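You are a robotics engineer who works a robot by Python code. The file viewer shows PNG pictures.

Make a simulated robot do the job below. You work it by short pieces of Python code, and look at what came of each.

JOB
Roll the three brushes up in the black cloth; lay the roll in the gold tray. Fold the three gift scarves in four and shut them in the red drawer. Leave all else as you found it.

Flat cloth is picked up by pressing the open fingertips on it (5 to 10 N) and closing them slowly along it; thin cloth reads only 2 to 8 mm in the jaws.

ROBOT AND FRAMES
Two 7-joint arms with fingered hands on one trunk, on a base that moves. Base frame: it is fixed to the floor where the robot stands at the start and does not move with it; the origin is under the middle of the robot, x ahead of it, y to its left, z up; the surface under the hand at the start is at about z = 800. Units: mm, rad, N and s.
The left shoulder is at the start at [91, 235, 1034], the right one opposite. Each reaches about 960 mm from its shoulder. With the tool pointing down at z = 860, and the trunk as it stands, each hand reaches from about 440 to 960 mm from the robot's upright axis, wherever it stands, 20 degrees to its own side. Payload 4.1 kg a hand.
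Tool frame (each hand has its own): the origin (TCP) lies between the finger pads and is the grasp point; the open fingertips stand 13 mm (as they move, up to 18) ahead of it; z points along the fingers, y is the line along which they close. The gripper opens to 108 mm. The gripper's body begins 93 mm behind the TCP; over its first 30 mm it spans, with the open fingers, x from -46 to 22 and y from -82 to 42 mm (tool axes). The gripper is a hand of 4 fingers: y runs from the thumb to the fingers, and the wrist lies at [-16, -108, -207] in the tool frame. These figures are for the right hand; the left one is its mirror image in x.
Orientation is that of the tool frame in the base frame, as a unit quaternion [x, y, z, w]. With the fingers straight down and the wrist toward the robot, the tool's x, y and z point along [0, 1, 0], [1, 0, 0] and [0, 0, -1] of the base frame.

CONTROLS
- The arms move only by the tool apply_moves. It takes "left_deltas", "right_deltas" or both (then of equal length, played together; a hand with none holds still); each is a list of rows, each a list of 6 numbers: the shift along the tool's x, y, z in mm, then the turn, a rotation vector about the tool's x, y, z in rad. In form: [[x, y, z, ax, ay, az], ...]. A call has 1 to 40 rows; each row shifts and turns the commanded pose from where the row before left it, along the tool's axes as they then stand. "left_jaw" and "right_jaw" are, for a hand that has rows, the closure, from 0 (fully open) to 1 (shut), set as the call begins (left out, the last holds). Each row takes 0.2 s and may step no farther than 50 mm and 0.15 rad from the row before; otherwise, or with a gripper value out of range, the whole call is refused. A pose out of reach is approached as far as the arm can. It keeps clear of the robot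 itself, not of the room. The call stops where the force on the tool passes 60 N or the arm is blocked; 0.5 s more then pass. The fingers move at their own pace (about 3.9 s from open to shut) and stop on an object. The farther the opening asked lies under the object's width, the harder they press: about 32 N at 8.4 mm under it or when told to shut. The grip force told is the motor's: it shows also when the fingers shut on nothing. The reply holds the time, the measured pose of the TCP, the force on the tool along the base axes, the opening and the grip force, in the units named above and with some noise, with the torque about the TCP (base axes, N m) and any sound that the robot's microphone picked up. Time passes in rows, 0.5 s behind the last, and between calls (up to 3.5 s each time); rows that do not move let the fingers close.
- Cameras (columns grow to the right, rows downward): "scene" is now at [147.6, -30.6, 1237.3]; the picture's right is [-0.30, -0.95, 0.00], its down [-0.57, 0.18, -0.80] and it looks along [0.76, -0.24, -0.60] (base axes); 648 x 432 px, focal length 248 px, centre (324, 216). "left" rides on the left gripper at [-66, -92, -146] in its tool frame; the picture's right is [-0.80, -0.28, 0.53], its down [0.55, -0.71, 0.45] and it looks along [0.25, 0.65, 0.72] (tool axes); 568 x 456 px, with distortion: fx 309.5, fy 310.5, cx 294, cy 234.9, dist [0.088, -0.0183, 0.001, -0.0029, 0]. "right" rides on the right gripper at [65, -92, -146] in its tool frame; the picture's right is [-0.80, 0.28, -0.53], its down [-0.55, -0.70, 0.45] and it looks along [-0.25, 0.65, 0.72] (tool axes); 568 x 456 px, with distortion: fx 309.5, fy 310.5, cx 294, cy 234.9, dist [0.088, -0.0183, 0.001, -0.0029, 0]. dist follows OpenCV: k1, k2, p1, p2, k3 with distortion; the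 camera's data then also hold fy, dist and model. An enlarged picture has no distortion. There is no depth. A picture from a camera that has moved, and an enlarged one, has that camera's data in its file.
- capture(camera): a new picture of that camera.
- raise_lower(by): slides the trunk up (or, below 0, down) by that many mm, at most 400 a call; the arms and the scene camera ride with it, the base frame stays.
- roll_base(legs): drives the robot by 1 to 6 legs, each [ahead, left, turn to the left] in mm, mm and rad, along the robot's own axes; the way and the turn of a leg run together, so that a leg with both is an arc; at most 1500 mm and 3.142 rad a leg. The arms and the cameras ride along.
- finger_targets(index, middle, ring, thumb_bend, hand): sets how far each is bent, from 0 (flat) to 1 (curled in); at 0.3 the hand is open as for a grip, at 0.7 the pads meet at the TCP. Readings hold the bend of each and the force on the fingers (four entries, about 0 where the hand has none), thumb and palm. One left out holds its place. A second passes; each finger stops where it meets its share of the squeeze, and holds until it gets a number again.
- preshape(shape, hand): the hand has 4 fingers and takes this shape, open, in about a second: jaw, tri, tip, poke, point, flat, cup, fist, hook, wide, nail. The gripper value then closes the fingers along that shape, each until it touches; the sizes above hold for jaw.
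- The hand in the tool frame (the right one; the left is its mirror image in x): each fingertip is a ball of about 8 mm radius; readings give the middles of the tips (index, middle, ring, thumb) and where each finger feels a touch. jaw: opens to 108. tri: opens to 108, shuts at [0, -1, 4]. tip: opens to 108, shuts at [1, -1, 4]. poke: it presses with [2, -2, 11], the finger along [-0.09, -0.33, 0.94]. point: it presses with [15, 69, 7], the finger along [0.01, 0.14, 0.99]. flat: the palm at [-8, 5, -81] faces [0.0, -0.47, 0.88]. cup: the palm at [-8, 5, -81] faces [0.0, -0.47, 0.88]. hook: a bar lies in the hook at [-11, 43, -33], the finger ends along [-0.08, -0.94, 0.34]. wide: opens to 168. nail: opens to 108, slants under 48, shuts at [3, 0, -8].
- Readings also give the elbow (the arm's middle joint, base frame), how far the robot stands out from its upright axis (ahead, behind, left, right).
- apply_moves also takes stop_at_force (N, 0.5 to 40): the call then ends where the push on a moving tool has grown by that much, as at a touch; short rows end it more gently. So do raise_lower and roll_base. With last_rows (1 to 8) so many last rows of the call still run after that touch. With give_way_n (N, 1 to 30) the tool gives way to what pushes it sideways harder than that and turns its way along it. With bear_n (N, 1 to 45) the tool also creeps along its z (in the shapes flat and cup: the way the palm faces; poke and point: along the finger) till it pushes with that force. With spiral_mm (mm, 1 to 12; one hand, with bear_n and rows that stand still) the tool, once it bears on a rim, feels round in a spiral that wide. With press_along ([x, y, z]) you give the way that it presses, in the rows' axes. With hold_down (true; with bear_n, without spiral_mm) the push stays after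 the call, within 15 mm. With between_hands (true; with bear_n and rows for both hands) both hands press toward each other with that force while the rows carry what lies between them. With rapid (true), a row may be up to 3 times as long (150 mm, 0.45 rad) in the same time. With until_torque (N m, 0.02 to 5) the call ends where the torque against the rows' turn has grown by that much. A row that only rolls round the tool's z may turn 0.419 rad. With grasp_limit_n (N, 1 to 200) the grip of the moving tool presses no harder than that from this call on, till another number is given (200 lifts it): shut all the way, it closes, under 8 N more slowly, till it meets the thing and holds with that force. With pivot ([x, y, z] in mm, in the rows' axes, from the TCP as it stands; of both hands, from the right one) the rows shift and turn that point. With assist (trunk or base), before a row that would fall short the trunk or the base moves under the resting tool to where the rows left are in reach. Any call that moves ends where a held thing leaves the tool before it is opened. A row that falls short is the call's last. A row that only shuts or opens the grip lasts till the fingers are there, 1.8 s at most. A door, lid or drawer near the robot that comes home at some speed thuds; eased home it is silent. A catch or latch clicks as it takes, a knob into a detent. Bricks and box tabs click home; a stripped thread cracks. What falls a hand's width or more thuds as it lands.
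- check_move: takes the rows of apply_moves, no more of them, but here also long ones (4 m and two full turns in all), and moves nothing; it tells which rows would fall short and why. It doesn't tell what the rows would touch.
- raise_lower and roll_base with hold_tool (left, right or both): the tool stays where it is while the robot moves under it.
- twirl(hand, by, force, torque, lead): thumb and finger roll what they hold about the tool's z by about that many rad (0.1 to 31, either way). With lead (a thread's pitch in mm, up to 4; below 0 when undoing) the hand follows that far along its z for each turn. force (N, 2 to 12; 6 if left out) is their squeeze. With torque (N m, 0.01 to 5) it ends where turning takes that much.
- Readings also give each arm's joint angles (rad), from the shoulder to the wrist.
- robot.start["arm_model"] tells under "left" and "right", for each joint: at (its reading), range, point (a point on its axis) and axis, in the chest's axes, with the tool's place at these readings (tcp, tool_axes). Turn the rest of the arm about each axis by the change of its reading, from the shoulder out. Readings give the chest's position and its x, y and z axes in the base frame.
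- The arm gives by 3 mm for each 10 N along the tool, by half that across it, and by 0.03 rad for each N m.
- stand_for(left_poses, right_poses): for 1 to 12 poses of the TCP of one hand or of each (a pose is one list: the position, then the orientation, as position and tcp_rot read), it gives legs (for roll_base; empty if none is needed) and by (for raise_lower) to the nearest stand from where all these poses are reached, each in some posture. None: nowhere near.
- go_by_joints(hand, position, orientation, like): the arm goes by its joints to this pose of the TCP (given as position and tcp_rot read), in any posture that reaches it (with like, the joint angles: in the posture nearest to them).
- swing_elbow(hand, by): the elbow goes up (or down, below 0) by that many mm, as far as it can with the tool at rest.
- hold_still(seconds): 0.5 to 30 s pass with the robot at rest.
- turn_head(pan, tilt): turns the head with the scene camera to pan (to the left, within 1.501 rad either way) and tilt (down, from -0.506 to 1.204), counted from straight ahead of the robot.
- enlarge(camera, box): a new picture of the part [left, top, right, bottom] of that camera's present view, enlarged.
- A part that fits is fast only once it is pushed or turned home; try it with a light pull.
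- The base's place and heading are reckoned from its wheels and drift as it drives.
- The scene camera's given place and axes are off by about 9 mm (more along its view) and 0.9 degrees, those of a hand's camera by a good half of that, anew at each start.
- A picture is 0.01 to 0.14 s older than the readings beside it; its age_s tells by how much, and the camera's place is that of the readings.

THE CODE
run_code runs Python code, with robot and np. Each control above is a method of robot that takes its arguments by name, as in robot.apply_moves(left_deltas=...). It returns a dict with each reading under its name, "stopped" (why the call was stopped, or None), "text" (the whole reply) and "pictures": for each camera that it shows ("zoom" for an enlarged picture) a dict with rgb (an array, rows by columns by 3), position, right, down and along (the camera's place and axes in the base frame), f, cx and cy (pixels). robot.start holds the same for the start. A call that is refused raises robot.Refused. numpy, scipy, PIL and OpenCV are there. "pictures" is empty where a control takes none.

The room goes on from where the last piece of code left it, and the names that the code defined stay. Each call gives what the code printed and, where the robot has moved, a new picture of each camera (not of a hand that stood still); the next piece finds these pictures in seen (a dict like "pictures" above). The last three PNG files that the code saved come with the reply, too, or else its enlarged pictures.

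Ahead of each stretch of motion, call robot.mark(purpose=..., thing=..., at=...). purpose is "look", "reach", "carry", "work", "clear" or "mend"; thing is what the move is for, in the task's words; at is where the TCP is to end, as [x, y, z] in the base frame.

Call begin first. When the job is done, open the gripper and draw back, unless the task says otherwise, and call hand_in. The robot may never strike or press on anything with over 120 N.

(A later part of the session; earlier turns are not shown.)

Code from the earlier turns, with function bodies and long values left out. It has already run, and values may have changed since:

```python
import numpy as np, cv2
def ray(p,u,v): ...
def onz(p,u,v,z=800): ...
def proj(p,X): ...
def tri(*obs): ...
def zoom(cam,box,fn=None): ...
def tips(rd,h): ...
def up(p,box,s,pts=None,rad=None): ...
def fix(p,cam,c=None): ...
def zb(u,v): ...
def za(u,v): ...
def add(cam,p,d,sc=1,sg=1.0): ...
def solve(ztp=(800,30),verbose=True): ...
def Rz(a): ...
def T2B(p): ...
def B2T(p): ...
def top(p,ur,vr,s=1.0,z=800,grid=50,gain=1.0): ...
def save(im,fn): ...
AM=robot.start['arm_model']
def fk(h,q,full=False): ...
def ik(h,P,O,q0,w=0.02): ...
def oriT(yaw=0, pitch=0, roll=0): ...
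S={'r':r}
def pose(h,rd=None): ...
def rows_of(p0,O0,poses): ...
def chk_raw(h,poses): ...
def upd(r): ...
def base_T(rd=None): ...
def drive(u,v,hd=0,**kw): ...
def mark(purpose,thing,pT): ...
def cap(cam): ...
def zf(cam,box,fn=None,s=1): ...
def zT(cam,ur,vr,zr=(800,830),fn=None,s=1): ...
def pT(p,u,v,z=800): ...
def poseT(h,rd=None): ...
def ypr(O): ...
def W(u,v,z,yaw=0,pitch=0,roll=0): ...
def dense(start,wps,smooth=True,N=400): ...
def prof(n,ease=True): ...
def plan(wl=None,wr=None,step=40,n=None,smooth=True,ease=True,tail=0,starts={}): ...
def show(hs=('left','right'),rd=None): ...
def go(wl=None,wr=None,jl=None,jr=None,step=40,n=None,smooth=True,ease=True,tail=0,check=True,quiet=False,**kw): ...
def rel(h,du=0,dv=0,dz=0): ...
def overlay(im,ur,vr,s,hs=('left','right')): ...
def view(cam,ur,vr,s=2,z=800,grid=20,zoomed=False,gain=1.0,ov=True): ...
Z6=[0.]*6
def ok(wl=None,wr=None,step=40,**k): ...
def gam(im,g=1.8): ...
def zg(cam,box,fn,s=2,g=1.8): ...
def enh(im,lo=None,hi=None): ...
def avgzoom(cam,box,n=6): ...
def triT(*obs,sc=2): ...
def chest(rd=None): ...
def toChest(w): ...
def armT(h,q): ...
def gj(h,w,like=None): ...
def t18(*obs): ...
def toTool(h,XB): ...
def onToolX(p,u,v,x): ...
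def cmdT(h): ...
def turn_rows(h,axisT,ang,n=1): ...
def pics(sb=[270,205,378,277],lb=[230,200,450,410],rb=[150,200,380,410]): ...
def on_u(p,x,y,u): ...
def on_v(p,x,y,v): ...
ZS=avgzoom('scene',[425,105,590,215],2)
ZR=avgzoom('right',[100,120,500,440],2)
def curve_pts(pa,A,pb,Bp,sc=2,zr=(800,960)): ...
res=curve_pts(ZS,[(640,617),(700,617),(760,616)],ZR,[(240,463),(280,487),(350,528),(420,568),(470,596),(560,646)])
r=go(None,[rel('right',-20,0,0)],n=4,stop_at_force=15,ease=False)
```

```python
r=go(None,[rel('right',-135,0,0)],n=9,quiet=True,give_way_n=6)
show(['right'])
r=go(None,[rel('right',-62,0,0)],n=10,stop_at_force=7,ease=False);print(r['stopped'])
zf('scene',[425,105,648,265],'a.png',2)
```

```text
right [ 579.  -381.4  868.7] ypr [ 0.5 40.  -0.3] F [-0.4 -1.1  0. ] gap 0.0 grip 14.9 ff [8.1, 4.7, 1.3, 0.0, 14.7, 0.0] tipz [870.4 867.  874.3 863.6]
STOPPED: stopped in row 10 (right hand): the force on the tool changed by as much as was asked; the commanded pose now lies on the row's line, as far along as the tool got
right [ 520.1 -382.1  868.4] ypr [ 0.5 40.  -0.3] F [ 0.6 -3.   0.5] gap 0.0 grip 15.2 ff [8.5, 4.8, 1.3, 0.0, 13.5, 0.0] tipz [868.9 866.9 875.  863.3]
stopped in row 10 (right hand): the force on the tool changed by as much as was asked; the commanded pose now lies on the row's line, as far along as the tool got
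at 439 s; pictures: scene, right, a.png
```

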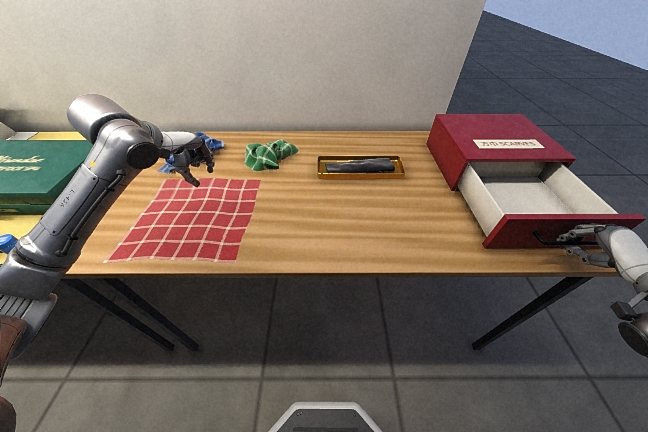

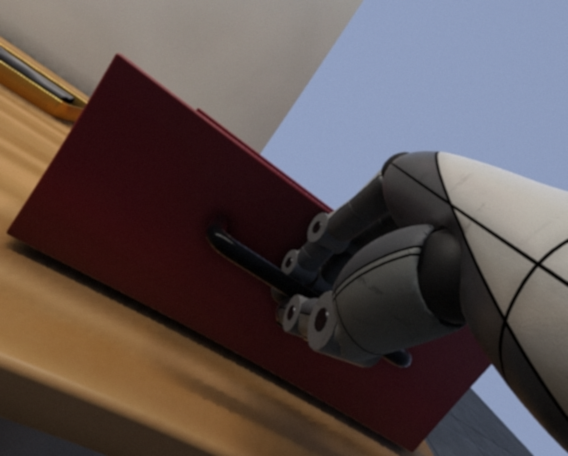

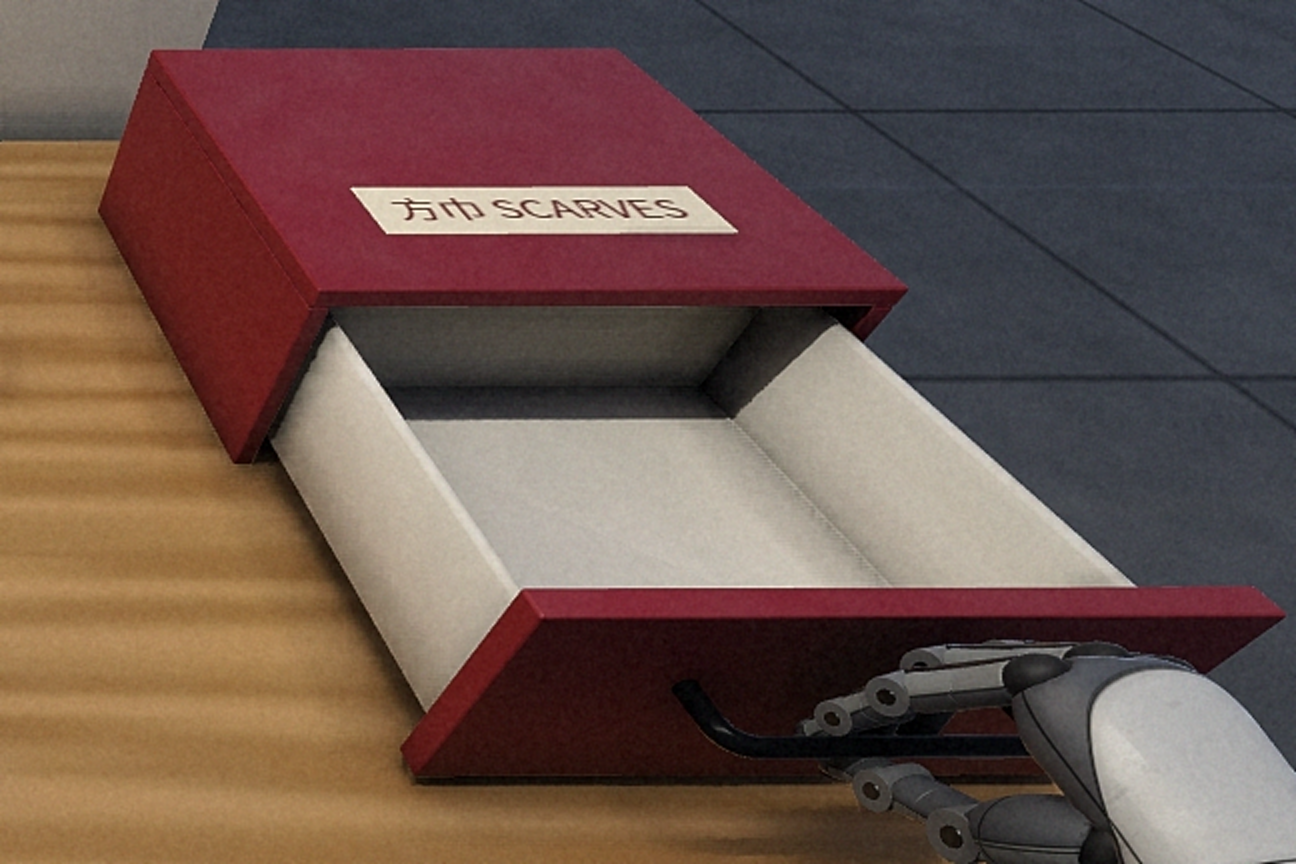

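```python
Z=zf('scene',[425,105,648,265])
print('panel top inner L',pT(Z,522/2,589/2,919),'outer L',pT(Z,540/2,618/2,919),'outer R',pT(Z,1284/2,617/2,919))
for z in (895,900,905): print(z,'wall L top',np.round(pT(Z,420/2,450/2,z),1),'wall R top',np.round(pT(Z,1000/2,465/2,z),1))
for z in (812,816,820): print(z,'floor back R',np.round(pT(Z,703/2,386/2,z),1),'floor R',np.round(pT(Z,880/2,575/2,z),1))
mark('clear','handle of the red drawer',[520,-300,960])
upd(robot.apply_moves(right_deltas=[Z6]*4,right_jaw=.79))
r=go(None,[W(500,-381,893,0,40,0),W(488,-372,930,5,35,0),W(520,-200,1000,40,15,0),W(560,-20,980,70,5,0)],n=16)
```

```text
panel top inner L [ 565.319 -232.797  919.   ] outer L [ 548.443 -232.038  919.   ] outer R [ 549.978 -545.945  919.   ]
895 wall L top [ 685.  -253.3  895. ] wall R top [ 674.4 -537.1  895. ]
900 wall L top [ 679.1 -248.3  900. ] wall R top [ 668.6 -528.9  900. ]
905 wall L top [ 673.2 -243.3  905. ] wall R top [ 662.9 -520.7  905. ]
812 floor back R [ 844.8 -541.4  812. ] floor R [ 678.7 -540.4  812. ]
816 floor back R [ 839.6 -535.8  816. ] floor R [ 674.8 -534.9  816. ]
820 floor back R [ 834.4 -530.3  820. ] floor R [ 670.8 -529.4  820. ]
right [562.  -20.8 978.9] ypr [69.9  5.  -0.2] F [-1.2 -2.3  0.4] gap 21.8 grip 0.0 ff [0.0, 0.0, 0.1, 0.1, 0.0, 0.1] tipz [976.4 975.8 980.6 974.1]
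at 446 s; pictures: scene, right, 947_zoom.png
```

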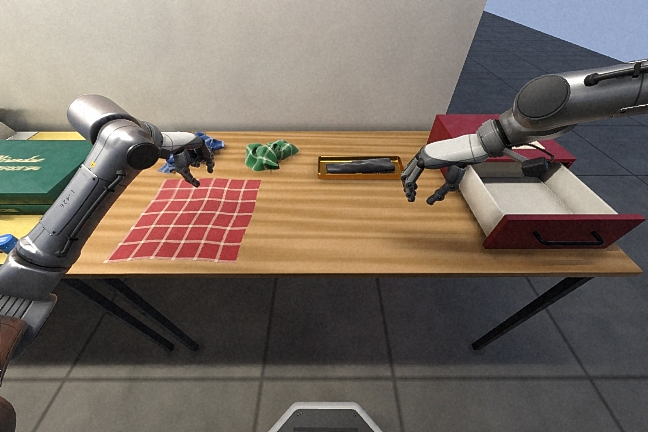

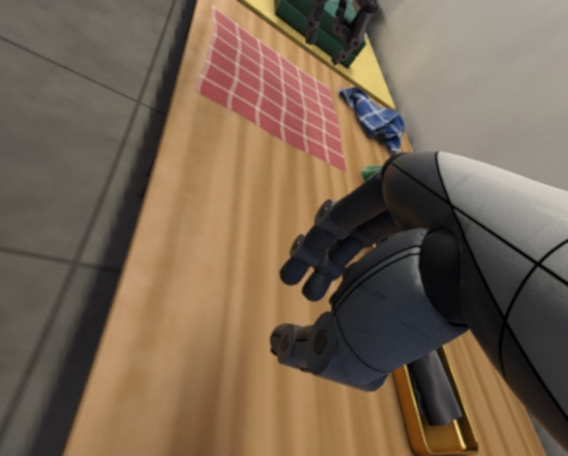

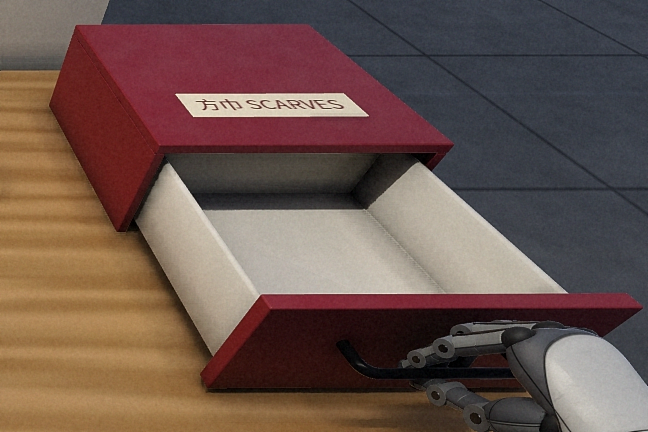

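```python
from scipy.spatial.transform import Rotation as Rot
def P7(w):
    p,O=w;Rb=np.array([T2B(O[:,i]) for i in range(3)]).T
    return [float(x) for x in T2B(p)]+[float(x) for x in Rot.from_matrix(Rb).as_quat()]
Lp=[W(528,575,812,-90),W(528,480,985,-90),W(528,280,815,-90),W(670,440,812,-5,0,0)]
Rp=[W(822,571,812,90),W(822,480,985,90),W(822,280,815,90),W(670,310,812,5,0,0)]
print(robot.stand_for(left_poses=[P7(w) for w in Lp],right_poses=[P7(w) for w in Rp])['text'])
```

```text
legs: [[225.0, 300.0, 0.0]]
by: 0.0
at 446 s; pictures: scene
```

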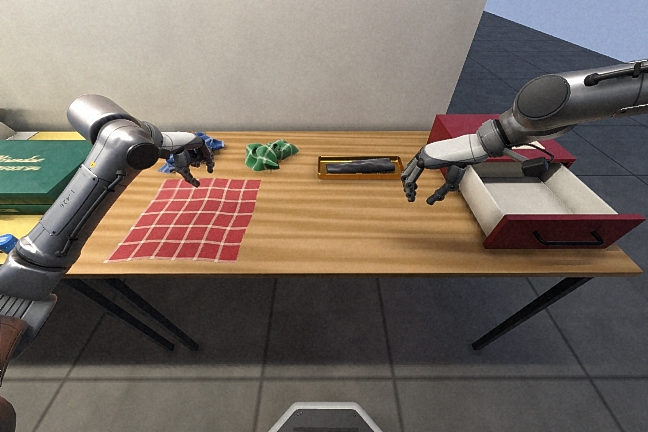

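```python
def reachq(h,w,base,dz=0,q0=None,tries=4):
    bu,bv,_=base_T();w2=(w[0]-np.array([base[0]-bu,base[1]-bv,dz]),w[1]);P,O=toChest(w2)
    rg=np.array(AM[h]['range']);best=None;rs=np.random.RandomState(0)
    q0=np.array(S['r'][h+'_joint angles'] if q0 is None else q0)
    for k in range(tries):
        q,e=ik(h,P,O,q0+(rs.randn(7)*.5 if k else 0),w=.005)
        m=np.minimum(q-rg[:,0],rg[:,1]-q)
        if best is None or e<best[1]-.5: best=(q,e,m)
        if e<1: break
    return best
for base in [(60,430),(100,430),(140,430),(100,480)]:
  for dz in (0,-80):
    for name,L_,R_ in (('Rfar',528,822),('Lfar',822,528)):
        s=''
        for v,z in ((573,812),(480,985),(280,815)):
            for h,u,y in (('left',L_,-90),('right',R_,90)):
                q,e,m=reachq(h,W(u,v,z,y),base,dz);s+=f' {h[0]}{e:5.1f}/{m.min():.2f}(j{m.argmin()+1})'
        print(base,dz,name,s)
```

```text
(60, 430) 0 Rfar  l  0.0/0.25(j4) r375.1/0.02(j1) l  0.0/0.20(j4) r246.3/0.02(j2) l  0.0/0.56(j4) r221.3/0.02(j2)
(60, 430) 0 Lfar  l  0.0/0.55(j6) r261.7/0.02(j2) l  0.0/0.43(j6) r106.7/0.02(j2) l 17.6/0.33(j4) r 66.7/0.02(j1)
(60, 430) -80 Rfar  l  0.0/0.19(j4) r338.8/0.02(j2) l  0.0/0.24(j4) r226.8/0.02(j2) l  0.0/0.49(j4) r184.2/0.02(j1)
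(60, 430) -80 Lfar  l  0.0/0.45(j6) r218.9/0.02(j2) l  0.0/0.36(j6) r 86.2/0.02(j1) l 10.5/0.33(j4) r 19.8/0.02(j2)
(100, 430) 0 Rfar  l  0.0/0.13(j4) r354.9/0.02(j2) l  0.0/0.07(j4) r222.7/0.02(j2) l  0.0/0.45(j4) r196.3/0.02(j1)
(100, 430) 0 Lfar  l  0.0/0.60(j6) r254.4/0.02(j1) l  0.0/0.37(j6) r 95.4/0.02(j1) l  0.0/0.45(j2) r 53.0/0.02(j2)
(100, 430) -80 Rfar  l  0.0/0.06(j4) r317.6/0.02(j2) l  0.0/0.12(j4) r203.1/0.02(j2) l  0.0/0.38(j4) r158.2/0.02(j1)
(100, 430) -80 Lfar  l  0.0/0.48(j6) r210.6/0.02(j1) l  0.0/0.33(j6) r 74.5/0.02(j1) l  0.0/0.54(j2) r  3.5/0.02(j1)
(140, 430) 0 Rfar  l  0.0/0.02(j4) r335.9/0.02(j2) l 13.9/0.02(j4) r200.3/0.02(j2) l  0.0/0.36(j4) r172.4/0.02(j1)
(140, 430) 0 Lfar  l  0.0/0.61(j6) r251.1/0.02(j1) l  0.0/0.38(j6) r 89.8/0.02(j1) l  0.0/0.60(j2) r 42.9/0.02(j1)
(140, 430) -80 Rfar  l 16.5/0.02(j4) r297.7/0.02(j2) l  3.2/0.02(j6) r180.6/0.02(j2) l  0.0/0.28(j4) r133.2/0.02(j2)
(140, 430) -80 Lfar  l  0.0/0.50(j6) r208.4/0.02(j1) l  0.0/0.29(j6) r 65.3/0.02(j1) l  0.0/0.65(j2) r  0.0/0.02(j2)
(100, 480) 0 Rfar  l  0.0/0.14(j4) r322.4/0.02(j2) l  0.0/0.11(j4) r194.0/0.02(j2) l  0.0/0.57(j4) r180.1/0.02(j1)
(100, 480) 0 Lfar  l  0.0/0.59(j6) r216.2/0.02(j1) l  0.0/0.46(j6) r 58.6/0.02(j1) l  7.3/0.26(j2) r 30.6/0.02(j1)
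(100, 480) -80 Rfar  l  0.0/0.07(j4) r284.3/0.02(j2) l  0.0/0.16(j4) r175.1/0.02(j2) l  0.0/0.49(j4) r142.0/0.02(j2)
(100, 480) -80 Lfar  l  0.0/0.47(j6) r170.6/0.02(j1) l  0.0/0.42(j6) r 39.5/0.02(j2) l  0.1/0.29(j2) r  0.0/0.03(j1)
at 446 s; pictures: none, as the robot has not moved
```

```python
show()
print(S['r']['left_joint angles'],S['r']['right_joint angles'])
print(AM['left']['at'],AM['left']['range'])
def all_ik(h,w,base=None,dz=0,n=24,seed=0):
    bu,bv,_=base_T();base=base or (bu,bv);w2=(w[0]-np.array([base[0]-bu,base[1]-bv,dz]),w[1]);P,O=toChest(w2)
    rg=np.array(AM[h]['range']);rs=np.random.RandomState(seed);out=[]
    for k in range(n):
        q,e=ik(h,P,O,rg[:,0]+(rg[:,1]-rg[:,0])*(.1+.8*rs.rand(7)),w=.003)
        if e<1: out.append((np.minimum(q-rg[:,0],rg[:,1]-q).min(),q,armT(h,q)[2][3]))
    return sorted(out,key=lambda t:-t[0])
for m,q,el in all_ik('right',poseT('right'))[:10]: print(round(m,2),np.round(q,2),np.round(el))
print('now elbow',np.round(armT('right',np.array(S['r']['right_joint angles']))[2][3]),np.round(armT('left',np.array(S['r']['left_joint angles']))[2][3]))
print('target')
for m,q,el in all_ik('right',W(528,573,812,90),(80,450))[:8]: print(round(m,2),np.round(q,2),np.round(el))
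```

```text
left [679.8 499.3 940.2] ypr [-20.2   5.1   0.2] F [-0.6 -0.7  0.7] gap 38.7 grip 0.1 ff [0.0, 0.0, 0.1, 0.1, 0.1, 0.1] tipz [938.1 990.6 999.3 935.1]
right [562.  -20.8 978.9] ypr [69.9  5.  -0.2] F [-1.2 -2.3  0.4] gap 21.8 grip 0.0 ff [0.0, 0.0, 0.1, 0.1, 0.0, 0.1] tipz [976.4 975.8 980.6 974.1]
[0.562, 0.864, -0.222, 2.035, 0.894, -1.464, 0.361] [-1.051, 2.447, 1.031, 2.054, 2.449, -0.461, -0.684]
[1.24913, 0.89308, -0.85713, 2.07607, 0.98995, -1.70815, 1.26973] [[-1.15192, 2.96706], [-0.40143, 2.56563], [-2.56563, 2.56563], [0.03491, 2.51327], [-2.86234, 2.86234], [-2.00713, 2.00713], [-3.00197, 3.00197]]
0.63 [ 1.36  1.43 -1.45  1.88 -0.95  0.72  2.36] [ 303. -380. 1221.]
0.55 [ 1.16  1.39 -1.16  1.86 -1.08  0.84  2.46] [ 304. -385. 1183.]
0.52 [ 1.11  1.37 -1.09  1.86 -1.11  0.87  2.48] [ 305. -386. 1172.]
0.49 [ 1.04  1.34 -0.98  1.85 -1.16  0.92  2.51] [ 306. -385. 1155.]
0.29 [ 0.62  0.77 -0.09  2.22  1.48 -1.67 -0.14] [ 329. -296.  944.]
0.29 [ 0.62  0.78 -0.1   2.22  1.49 -1.65 -0.14] [ 328. -301.  948.]
0.29 [ 0.71  1.1  -0.38  2.22  1.61 -1.28 -0.13] [ 308. -367. 1042.]
0.29 [ 0.74  1.16 -0.45  2.23  1.64 -1.21 -0.13] [ 304. -375. 1064.]
0.28 [ 0.95  1.34 -0.76  2.23  1.73 -0.96 -0.16] [ 296. -391. 1143.]
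0.22 [ 0.61  0.66 -0.02  2.22  1.44 -1.78 -0.15] [ 337. -267.  922.]
now elbow [ 282. -317. 1338.] [305. 687. 952.]
target
0.46 [ 0.72  0.24 -0.9   2.06  0.92 -1.47 -0.08] [372. -92. 869.]
0.45 [ 0.74  0.26 -0.92  2.06  0.93 -1.44 -0.06] [378. -98. 877.]
0.43 [ 1.11  0.5  -1.33  2.08  1.04 -0.97  0.22] [ 457. -148. 1010.]
0.43 [ 1.16  0.52 -1.38  2.09  1.04 -0.91  0.26] [ 464. -148. 1029.]
0.31 [ 0.56  0.04 -0.72  2.03  0.78 -1.7  -0.26] [318. -31. 825.]
0.23 [ 0.85  0.32 -0.84  1.71 -2.01  1.3   2.77] [ 410. -112.  915.]
0.18 [ 0.47 -0.11 -0.62  2.01  0.66 -1.83 -0.4 ] [283.  17. 811.]
0.13 [ 1.03  0.44 -1.09  1.7  -1.86  1.06  2.88] [ 448. -134.  983.]
at 446 s; pictures: none, as the robot has not moved
```

```python
QR=np.array([0.9,0.6,-0.95,2.0,1.05,-1.25,0.1]);QL=np.array([0.9,0.6,-0.95,2.0,1.05,-1.25,0.1])
for base in [(60,430),(90,430),(120,430),(90,470)]:
  for dz in (0,):
    for name,L_,R_ in (('Rfar',528,822),('Lfar',822,528)):
        s=''
        for v,z in ((573,812),(480,985),(290,815)):
            for h,u,y,q0 in (('left',L_,-90,QL),('right',R_,90,QR)):
                q,e,m=reachq(h,W(u,v,z,y),base,dz,q0,tries=1);s+=f' {h[0]}{e:5.1f}/{m.min():.2f}(j{m.argmin()+1},q4={q[3]:.2f})'
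        print(base,dz,name,s)
```

```text
(60, 430) 0 Rfar  l  0.0/0.24(j4,q4=2.27) r 15.1/0.33(j4,q4=0.37) l  0.0/0.19(j4,q4=2.32) r  0.0/0.54(j6,q4=0.81) l  0.0/0.53(j4,q4=1.98) r  0.0/0.58(j6,q4=0.90)
(60, 430) 0 Lfar  l  0.0/0.58(j6,q4=0.90) r  0.0/0.53(j4,q4=1.98) l  0.0/0.50(j6,q4=0.98) r  0.0/0.28(j4,q4=2.23) l 15.2/0.33(j4,q4=0.37) r  0.0/0.24(j4,q4=2.28)
(90, 430) 0 Rfar  l  0.0/0.15(j4,q4=2.37) r  0.0/0.41(j2,q4=0.59) l  0.0/0.10(j4,q4=2.42) r  0.0/0.54(j6,q4=1.08) l  0.0/0.45(j4,q4=2.06) r  0.0/0.61(j6,q4=1.15)
(90, 430) 0 Lfar  l  0.0/0.60(j6,q4=1.14) r  0.0/0.45(j4,q4=2.06) l  0.0/0.52(j6,q4=1.21) r  0.0/0.19(j4,q4=2.32) l  0.0/0.42(j2,q4=0.59) r  0.0/0.15(j4,q4=2.37)
(120, 430) 0 Rfar  l  0.0/0.06(j4,q4=2.45) r  0.0/0.56(j2,q4=0.96) l  1.1/0.02(j6,q4=2.49) r  0.0/0.57(j6,q4=1.28) l  0.0/0.38(j4,q4=2.14) r  0.0/0.62(j6,q4=1.33)
(120, 430) 0 Lfar  l  0.0/0.62(j6,q4=1.33) r  0.0/0.37(j4,q4=2.14) l  0.0/0.51(j6,q4=1.39) r  0.0/0.11(j4,q4=2.41) l  0.0/0.56(j2,q4=0.96) r  0.0/0.06(j4,q4=2.45)
(90, 470) 0 Rfar  l  0.0/0.15(j4,q4=2.36) r  0.0/0.55(j2,q4=0.81) l  0.0/0.13(j4,q4=2.39) r  0.0/0.55(j6,q4=1.15) l  0.0/0.54(j4,q4=1.97) r  0.0/0.56(j6,q4=1.13)
(90, 470) 0 Lfar  l  0.0/0.66(j6,q4=1.14) r  0.0/0.37(j4,q4=2.14) l  0.0/0.52(j6,q4=1.17) r  0.0/0.14(j4,q4=2.37) l  7.5/0.29(j2,q4=0.37) r  0.0/0.16(j4,q4=2.36)
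at 446 s; pictures: none, as the robot has not moved
```

```python
mark('reach','red scarf',[530,575,900])
r=drive(85,465,0);show()
save(view('scene',(470,900),(330,810),s=2.2,z=801,zoomed=True,grid=20,ov=False),'b.png')
```

```text
base [ 84.  466.   -0.4]
left [744.6 782.3 939.6] ypr [-20.3   5.1   0.2] F [ 0.  -0.5  0.7] gap 38.7 grip 0.1 ff [0.1, 0.1, 0.1, 0.0, 0.1, 0.0] tipz [937.5 990.  998.7 934.5]
right [624.6 262.7 978.9] ypr [69.8  4.9 -0.1] F [-0.8 -3.2  0.8] gap 21.8 grip 0.1 ff [0.0, 0.0, 0.0, 0.0, 0.0, 0.0] tipz [976.4 975.8 980.5 974.2]
at 448 s; pictures: scene, right, left, b.png
```

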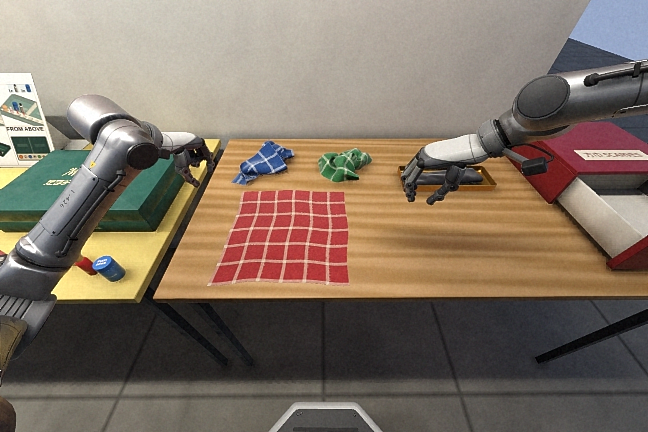

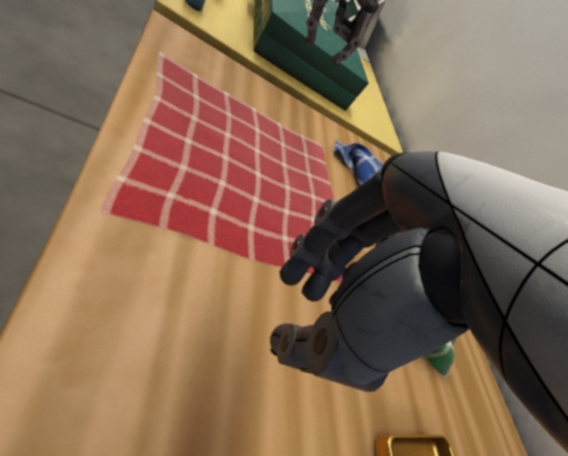

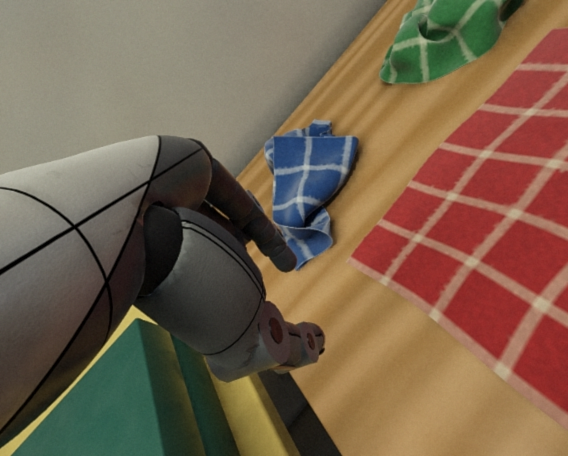

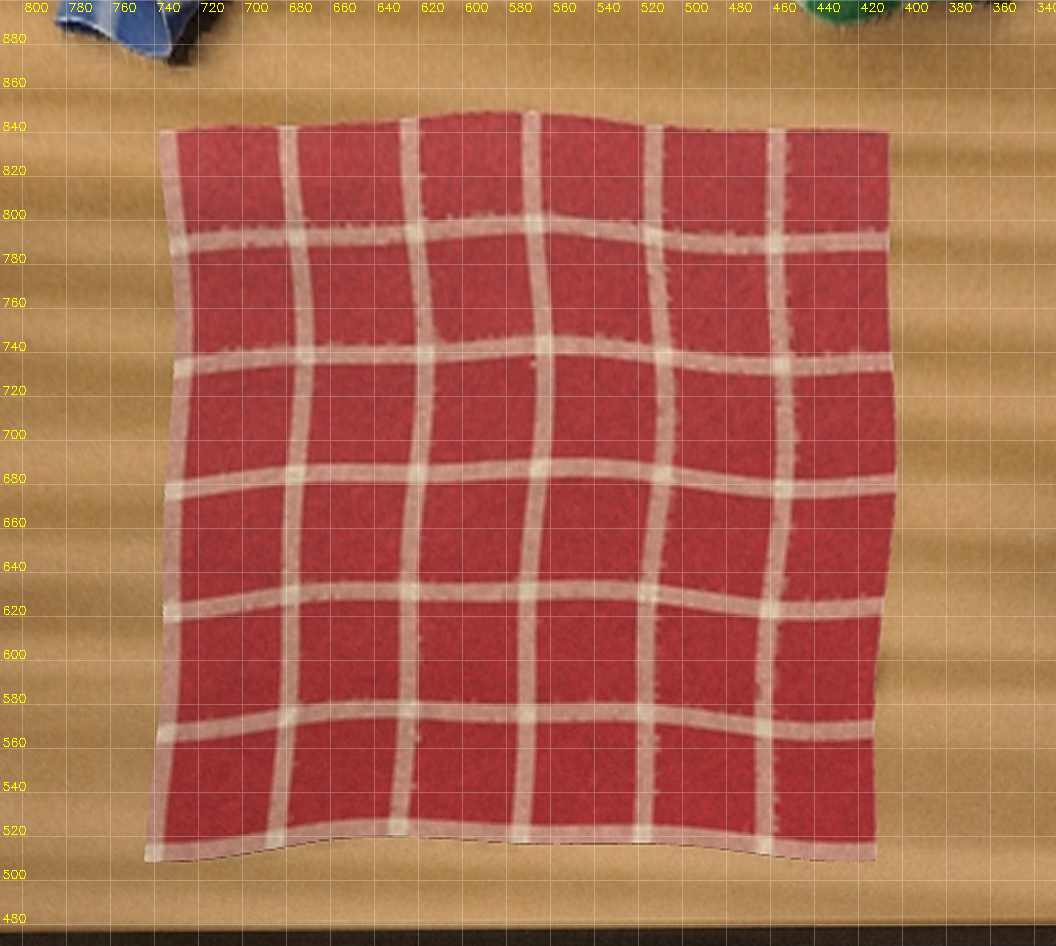

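```python
mark('reach','red scarf: far end of its middle line',[827,572,813])
upd(robot.preshape(shape='tip',hand='right'))
w=W(800,500,925,90,2,0);q,e,m=reachq('right',w,base_T()[:2],0,QR,tries=1);print(np.round(q,2),e,np.round(armT('right',q)[2][3]))
gj('right',w,like=q)
r=go([W(640,690,920,-55,3,0),W(545,585,865,-88,.5,0),W(539,577,826,-90,.5,0)],[W(818,550,885,90,1,0),W(826,571,850,90,.5,0),W(827,572,827,90,.5,0)],jl=.63,jr=.63,n=14,tail=1)
save(view('scene',(470,900),(330,810),s=2.2,z=801,zoomed=True,grid=20),'b.png')
```

```text
[ 1.25  0.4  -0.77  1.25  1.56 -1.34 -0.65] 0.000709916721992743 [ 546.  182. 1063.]
right [800.1 500.4 924.7] ypr [89.8  1.8  0. ] F [-0.1 -1.6  1.6] gap 102.7 grip 0.0 ff [0.0, 0.0, 0.0, 0.1, 0.0, 0.0] tipz [923.9 976.4 984.  920.6]
[1.25, 0.422, -0.794, 1.278, 1.564, -1.323, -0.623]
left [538.7 577.8 826.1] ypr [-90.    0.3   0. ] F [-0.4 -0.1 -0.1] gap 40.3 grip 0.0 ff [0.0, 0.1, 0.0, 0.1, 0.0, 0.0] tipz [822.6 877.  886.1 822.9]
right [827.  572.3 827.2] ypr [90.4  0.7  0.1] F [-1.  -1.9  0.6] gap 40.0 grip 0.1 ff [0.0, 0.1, 0.0, 0.0, 0.0, 0.0] tipz [823.3 879.  887.1 823. ]
at 458 s; pictures: scene, right, left, b.png
```

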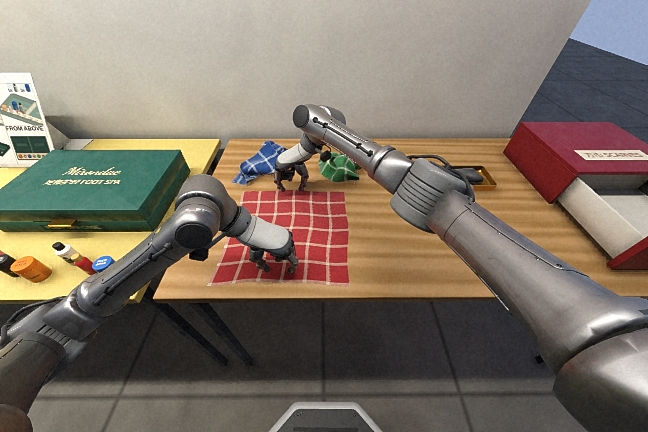

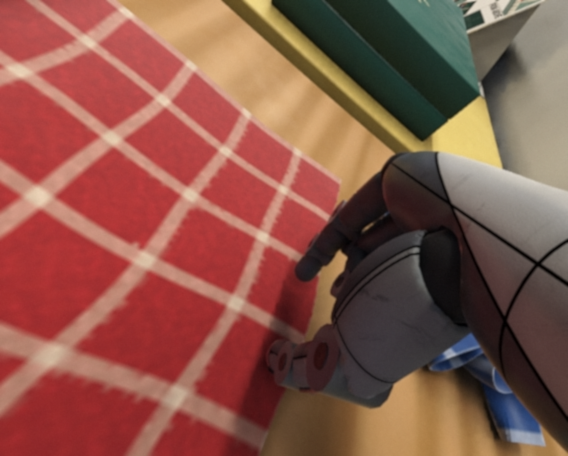

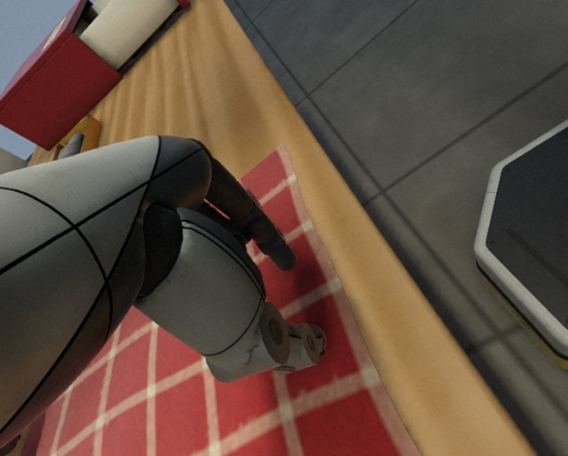

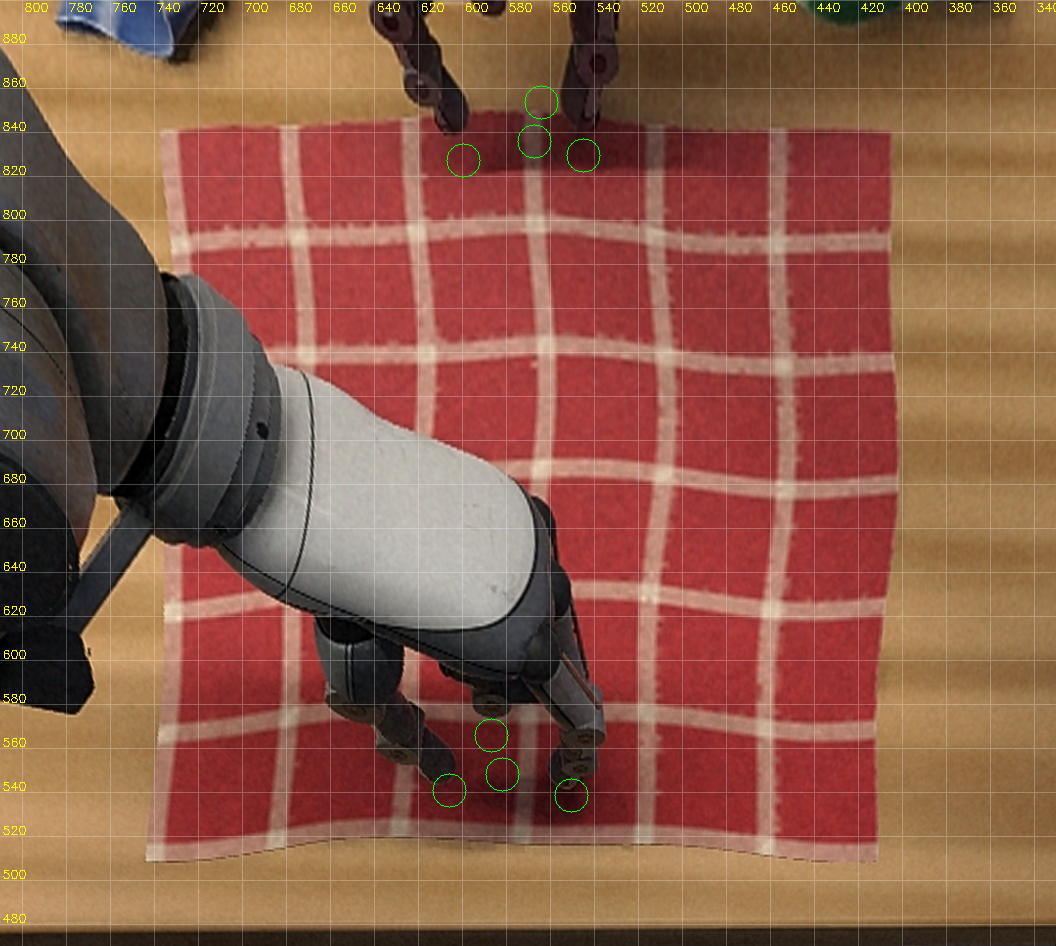

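```python
r=go([W(539,577,810.8,-90,.5,0)],[W(826,572,811.8,90,.5,0)],n=4,tail=2)
r=upd(robot.apply_moves(left_deltas=[Z6]*11,right_deltas=[Z6]*11,left_jaw=1.0,right_jaw=1.0,grasp_limit_n=25));show()
zT('scene',(480,880),(380,760),(800,850),'a.png',2)
save(np.hstack([zf('left',[200,180,450,430])['rgb'],zf('right',[140,180,390,430])['rgb']]),'b.png')
```

```text
left [539.2 576.4 812.7] ypr [-90.    0.5   0.1] F [-0.  -1.4  5.9] gap 40.5 grip 0.1 ff [0.0, 0.0, 0.1, 0.0, 1.9, 0.1] tipz [809.2 863.6 872.7 809.5]
right [825.7 572.2 814. ] ypr [89.9  0.5 -0.3] F [-3.  -1.3  5.5] gap 40.7 grip 0.0 ff [0.9, 0.0, 0.0, 0.1, 0.0, 0.1] tipz [810.  865.9 874.1 809.9]
left [539.6 576.4 813.8] ypr [-90.    0.5   0.3] F [ 1.  -0.9  8.8] gap 0.0 grip 25.2 ff [0.1, 0.0, 0.1, 0.0, 0.4, 0.0] tipz [809.5 877.4 884.8 808.9]
right [825.6 572.2 814.8] ypr [89.9  0.5 -0.3] F [-2.3 -1.2  5.7] gap 0.0 grip 24.8 ff [0.1, 0.0, 0.0, 0.0, 0.0, 0.0] tipz [810.5 878.  885.7 810.2]
at 464 s; pictures: scene, right, left, a.png, b.png
```

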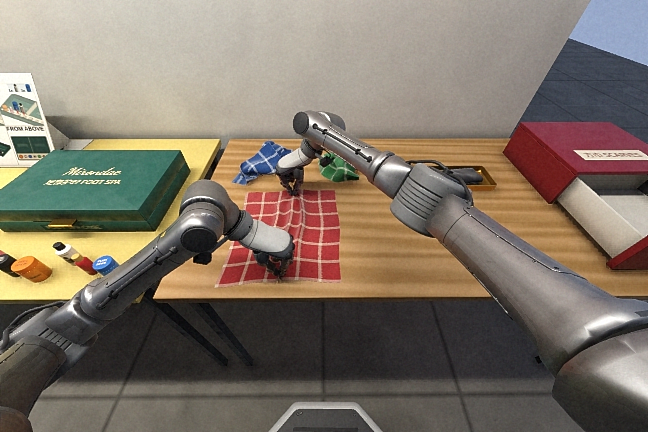

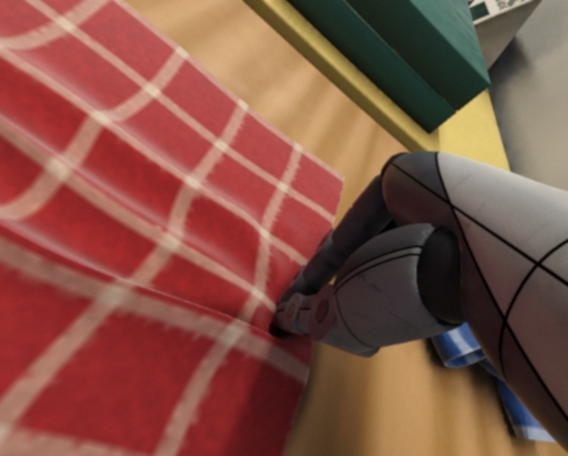

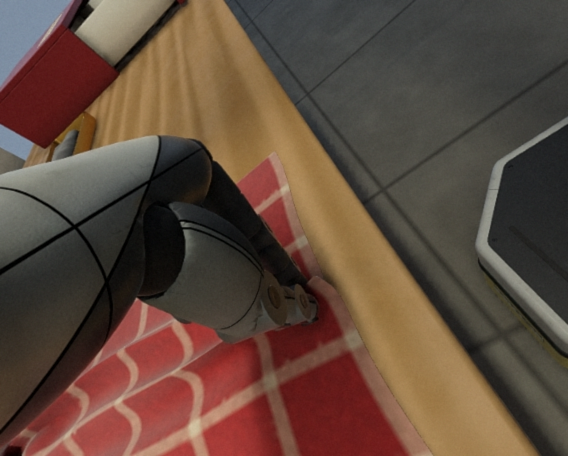

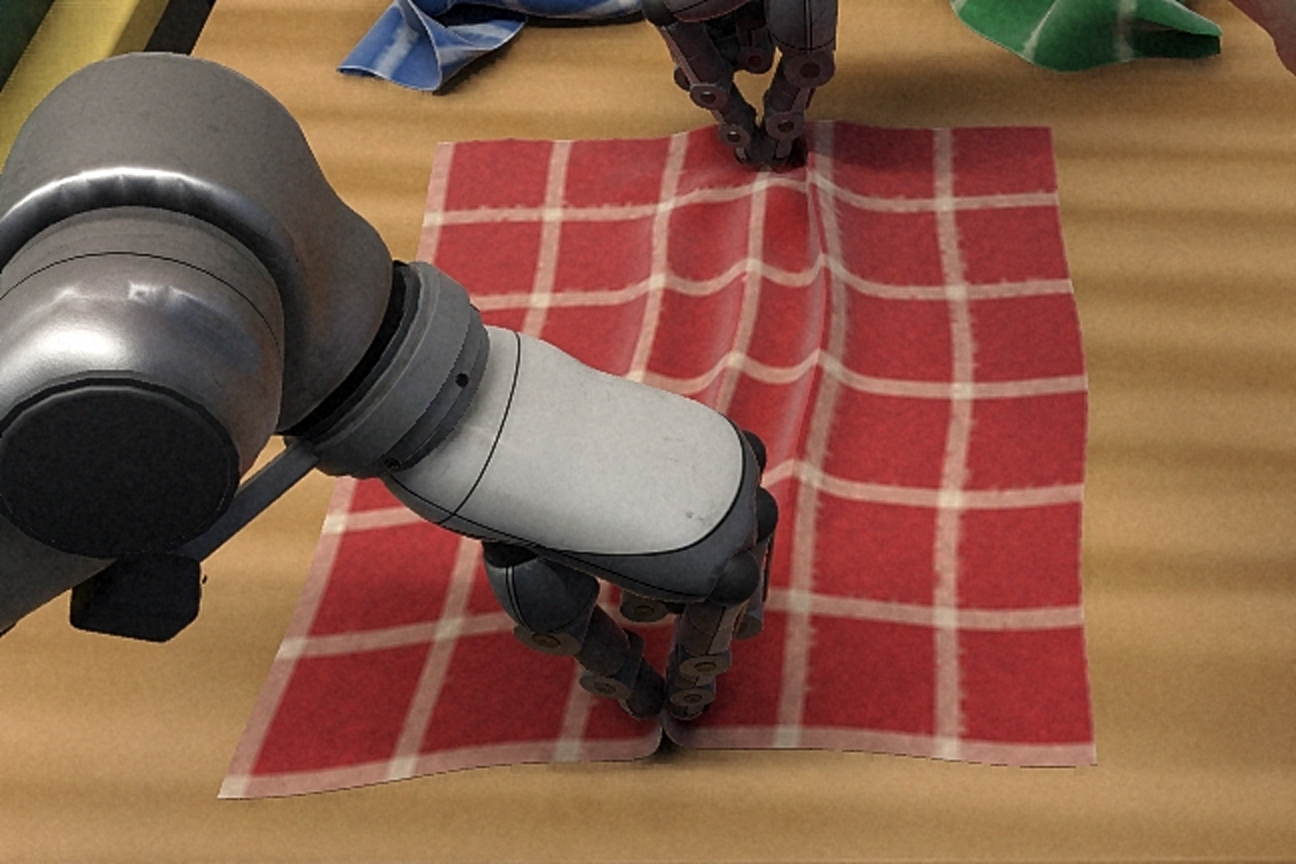

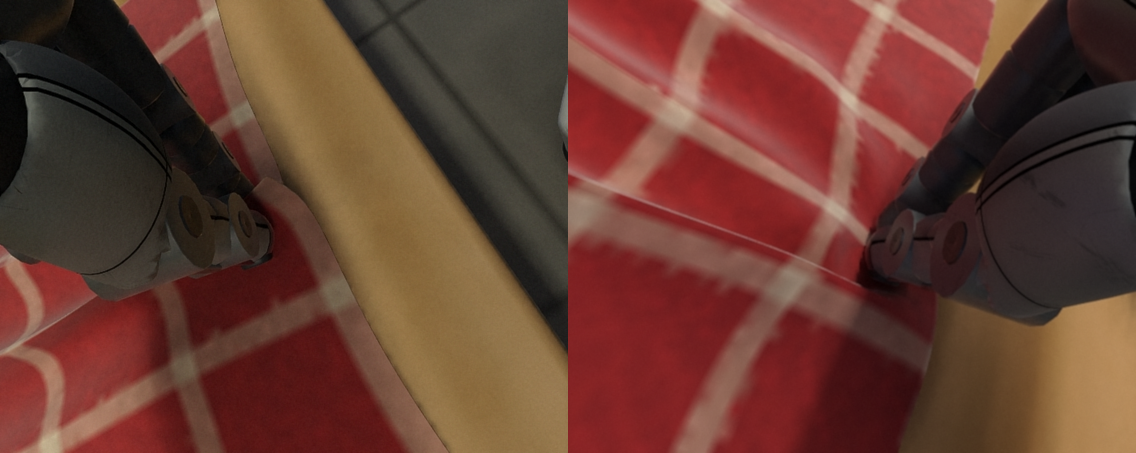

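```python
mark('work','red scarf: first fold',[535,500,972])
r=go([W(540,574,830,-90,.5,0),W(540,555,900,-90,.5,0),W(538,505,970,-90,.5,0)],[W(824,570,831,90,.5,0),W(823,553,901,90,.5,0),W(821,505,971,90,.5,0)],n=14,tail=1)
zT('scene',(480,880),(380,700),(800,980),'a.png',2)
```

```text
left [538.7 506.3 966.4] ypr [-90.    0.5  -0.5] F [-0.7 -1.1 -1.6] gap 0.0 grip 24.8 ff [0.0, 0.1, 0.1, 0.0, 0.0, 0.0] tipz [ 962.2 1029.9 1037.   962.9]
right [821.4 504.9 968.7] ypr [89.9  0.4  0.3] F [-1.1 -2.6  0.9] gap 0.2 grip 2.8 ff [0.0, 0.0, 0.0, 0.1, 0.0, 0.0] tipz [ 965.1 1026.9 1034.4  965.6]
at 469 s; pictures: scene, right, left, a.png
```

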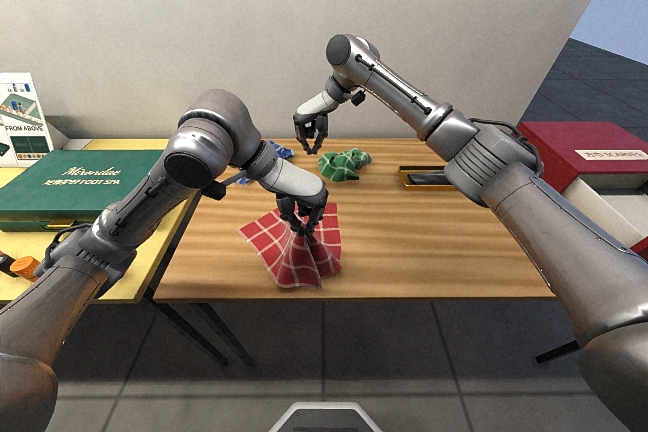

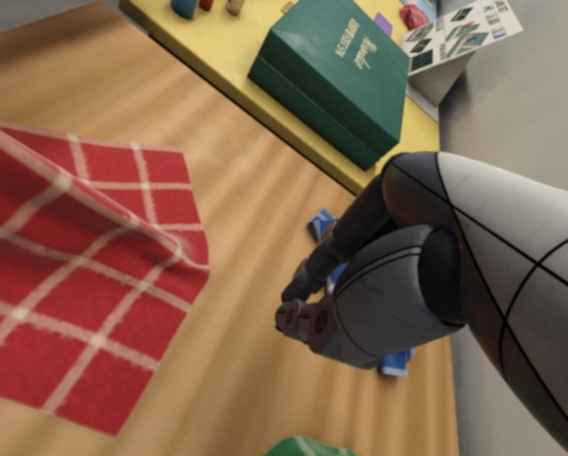

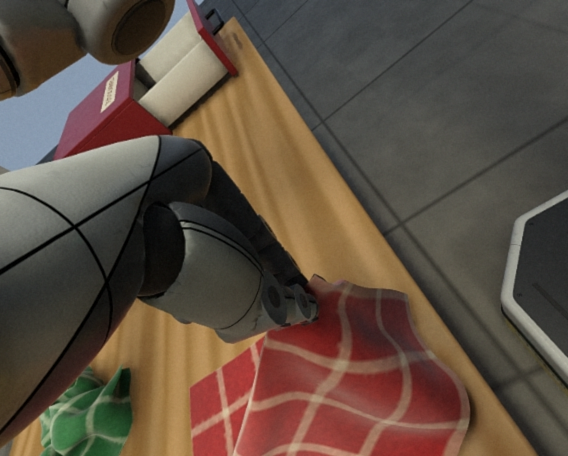

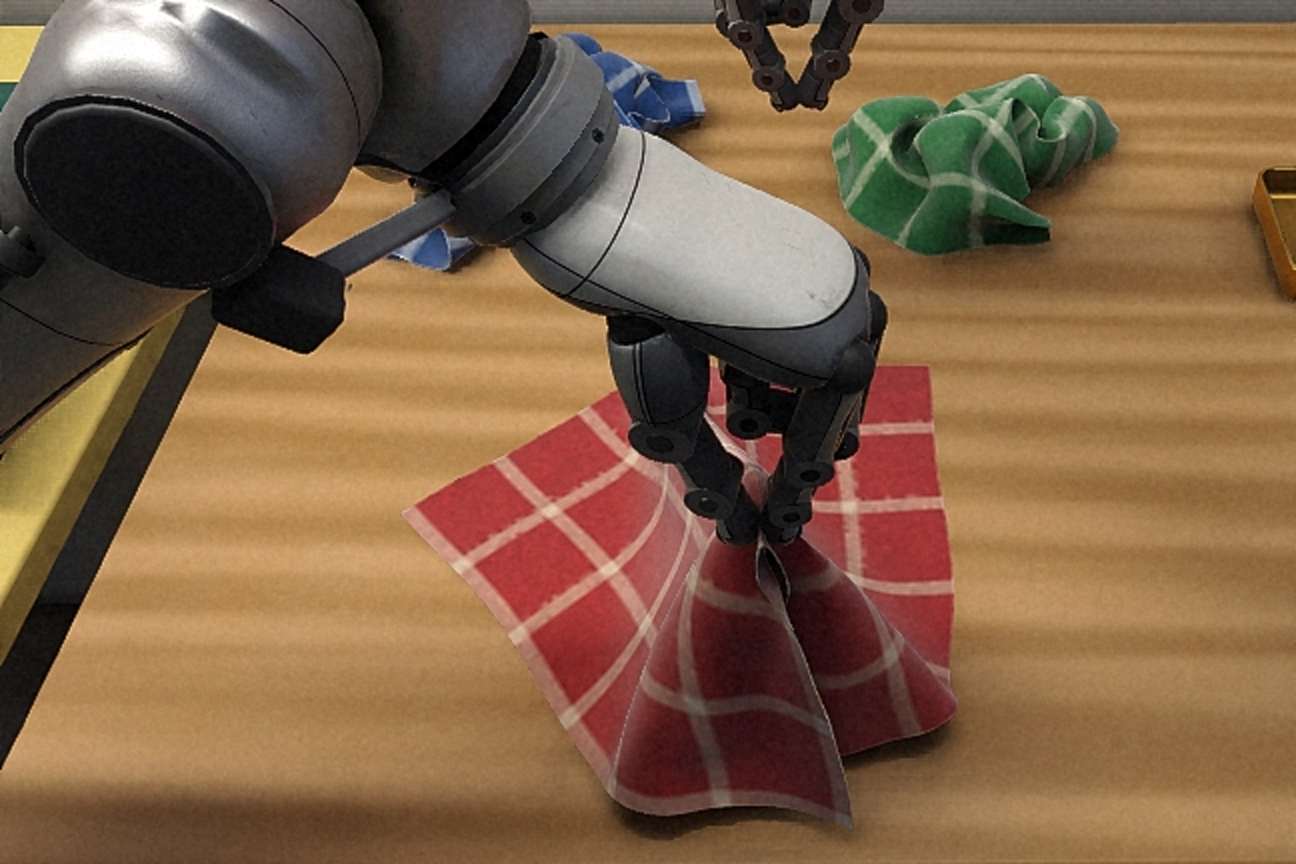

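```python
save(view('right',(620,900),(380,720),s=3,z=801,zoomed=True,grid=20,ov=False),'a.png')
save(cv2.resize(zf('right',[0,100,300,400])['rgb'],None,fx=2,fy=2),'b.png')
```

```text
at 469 s; pictures: a.png, b.png
```

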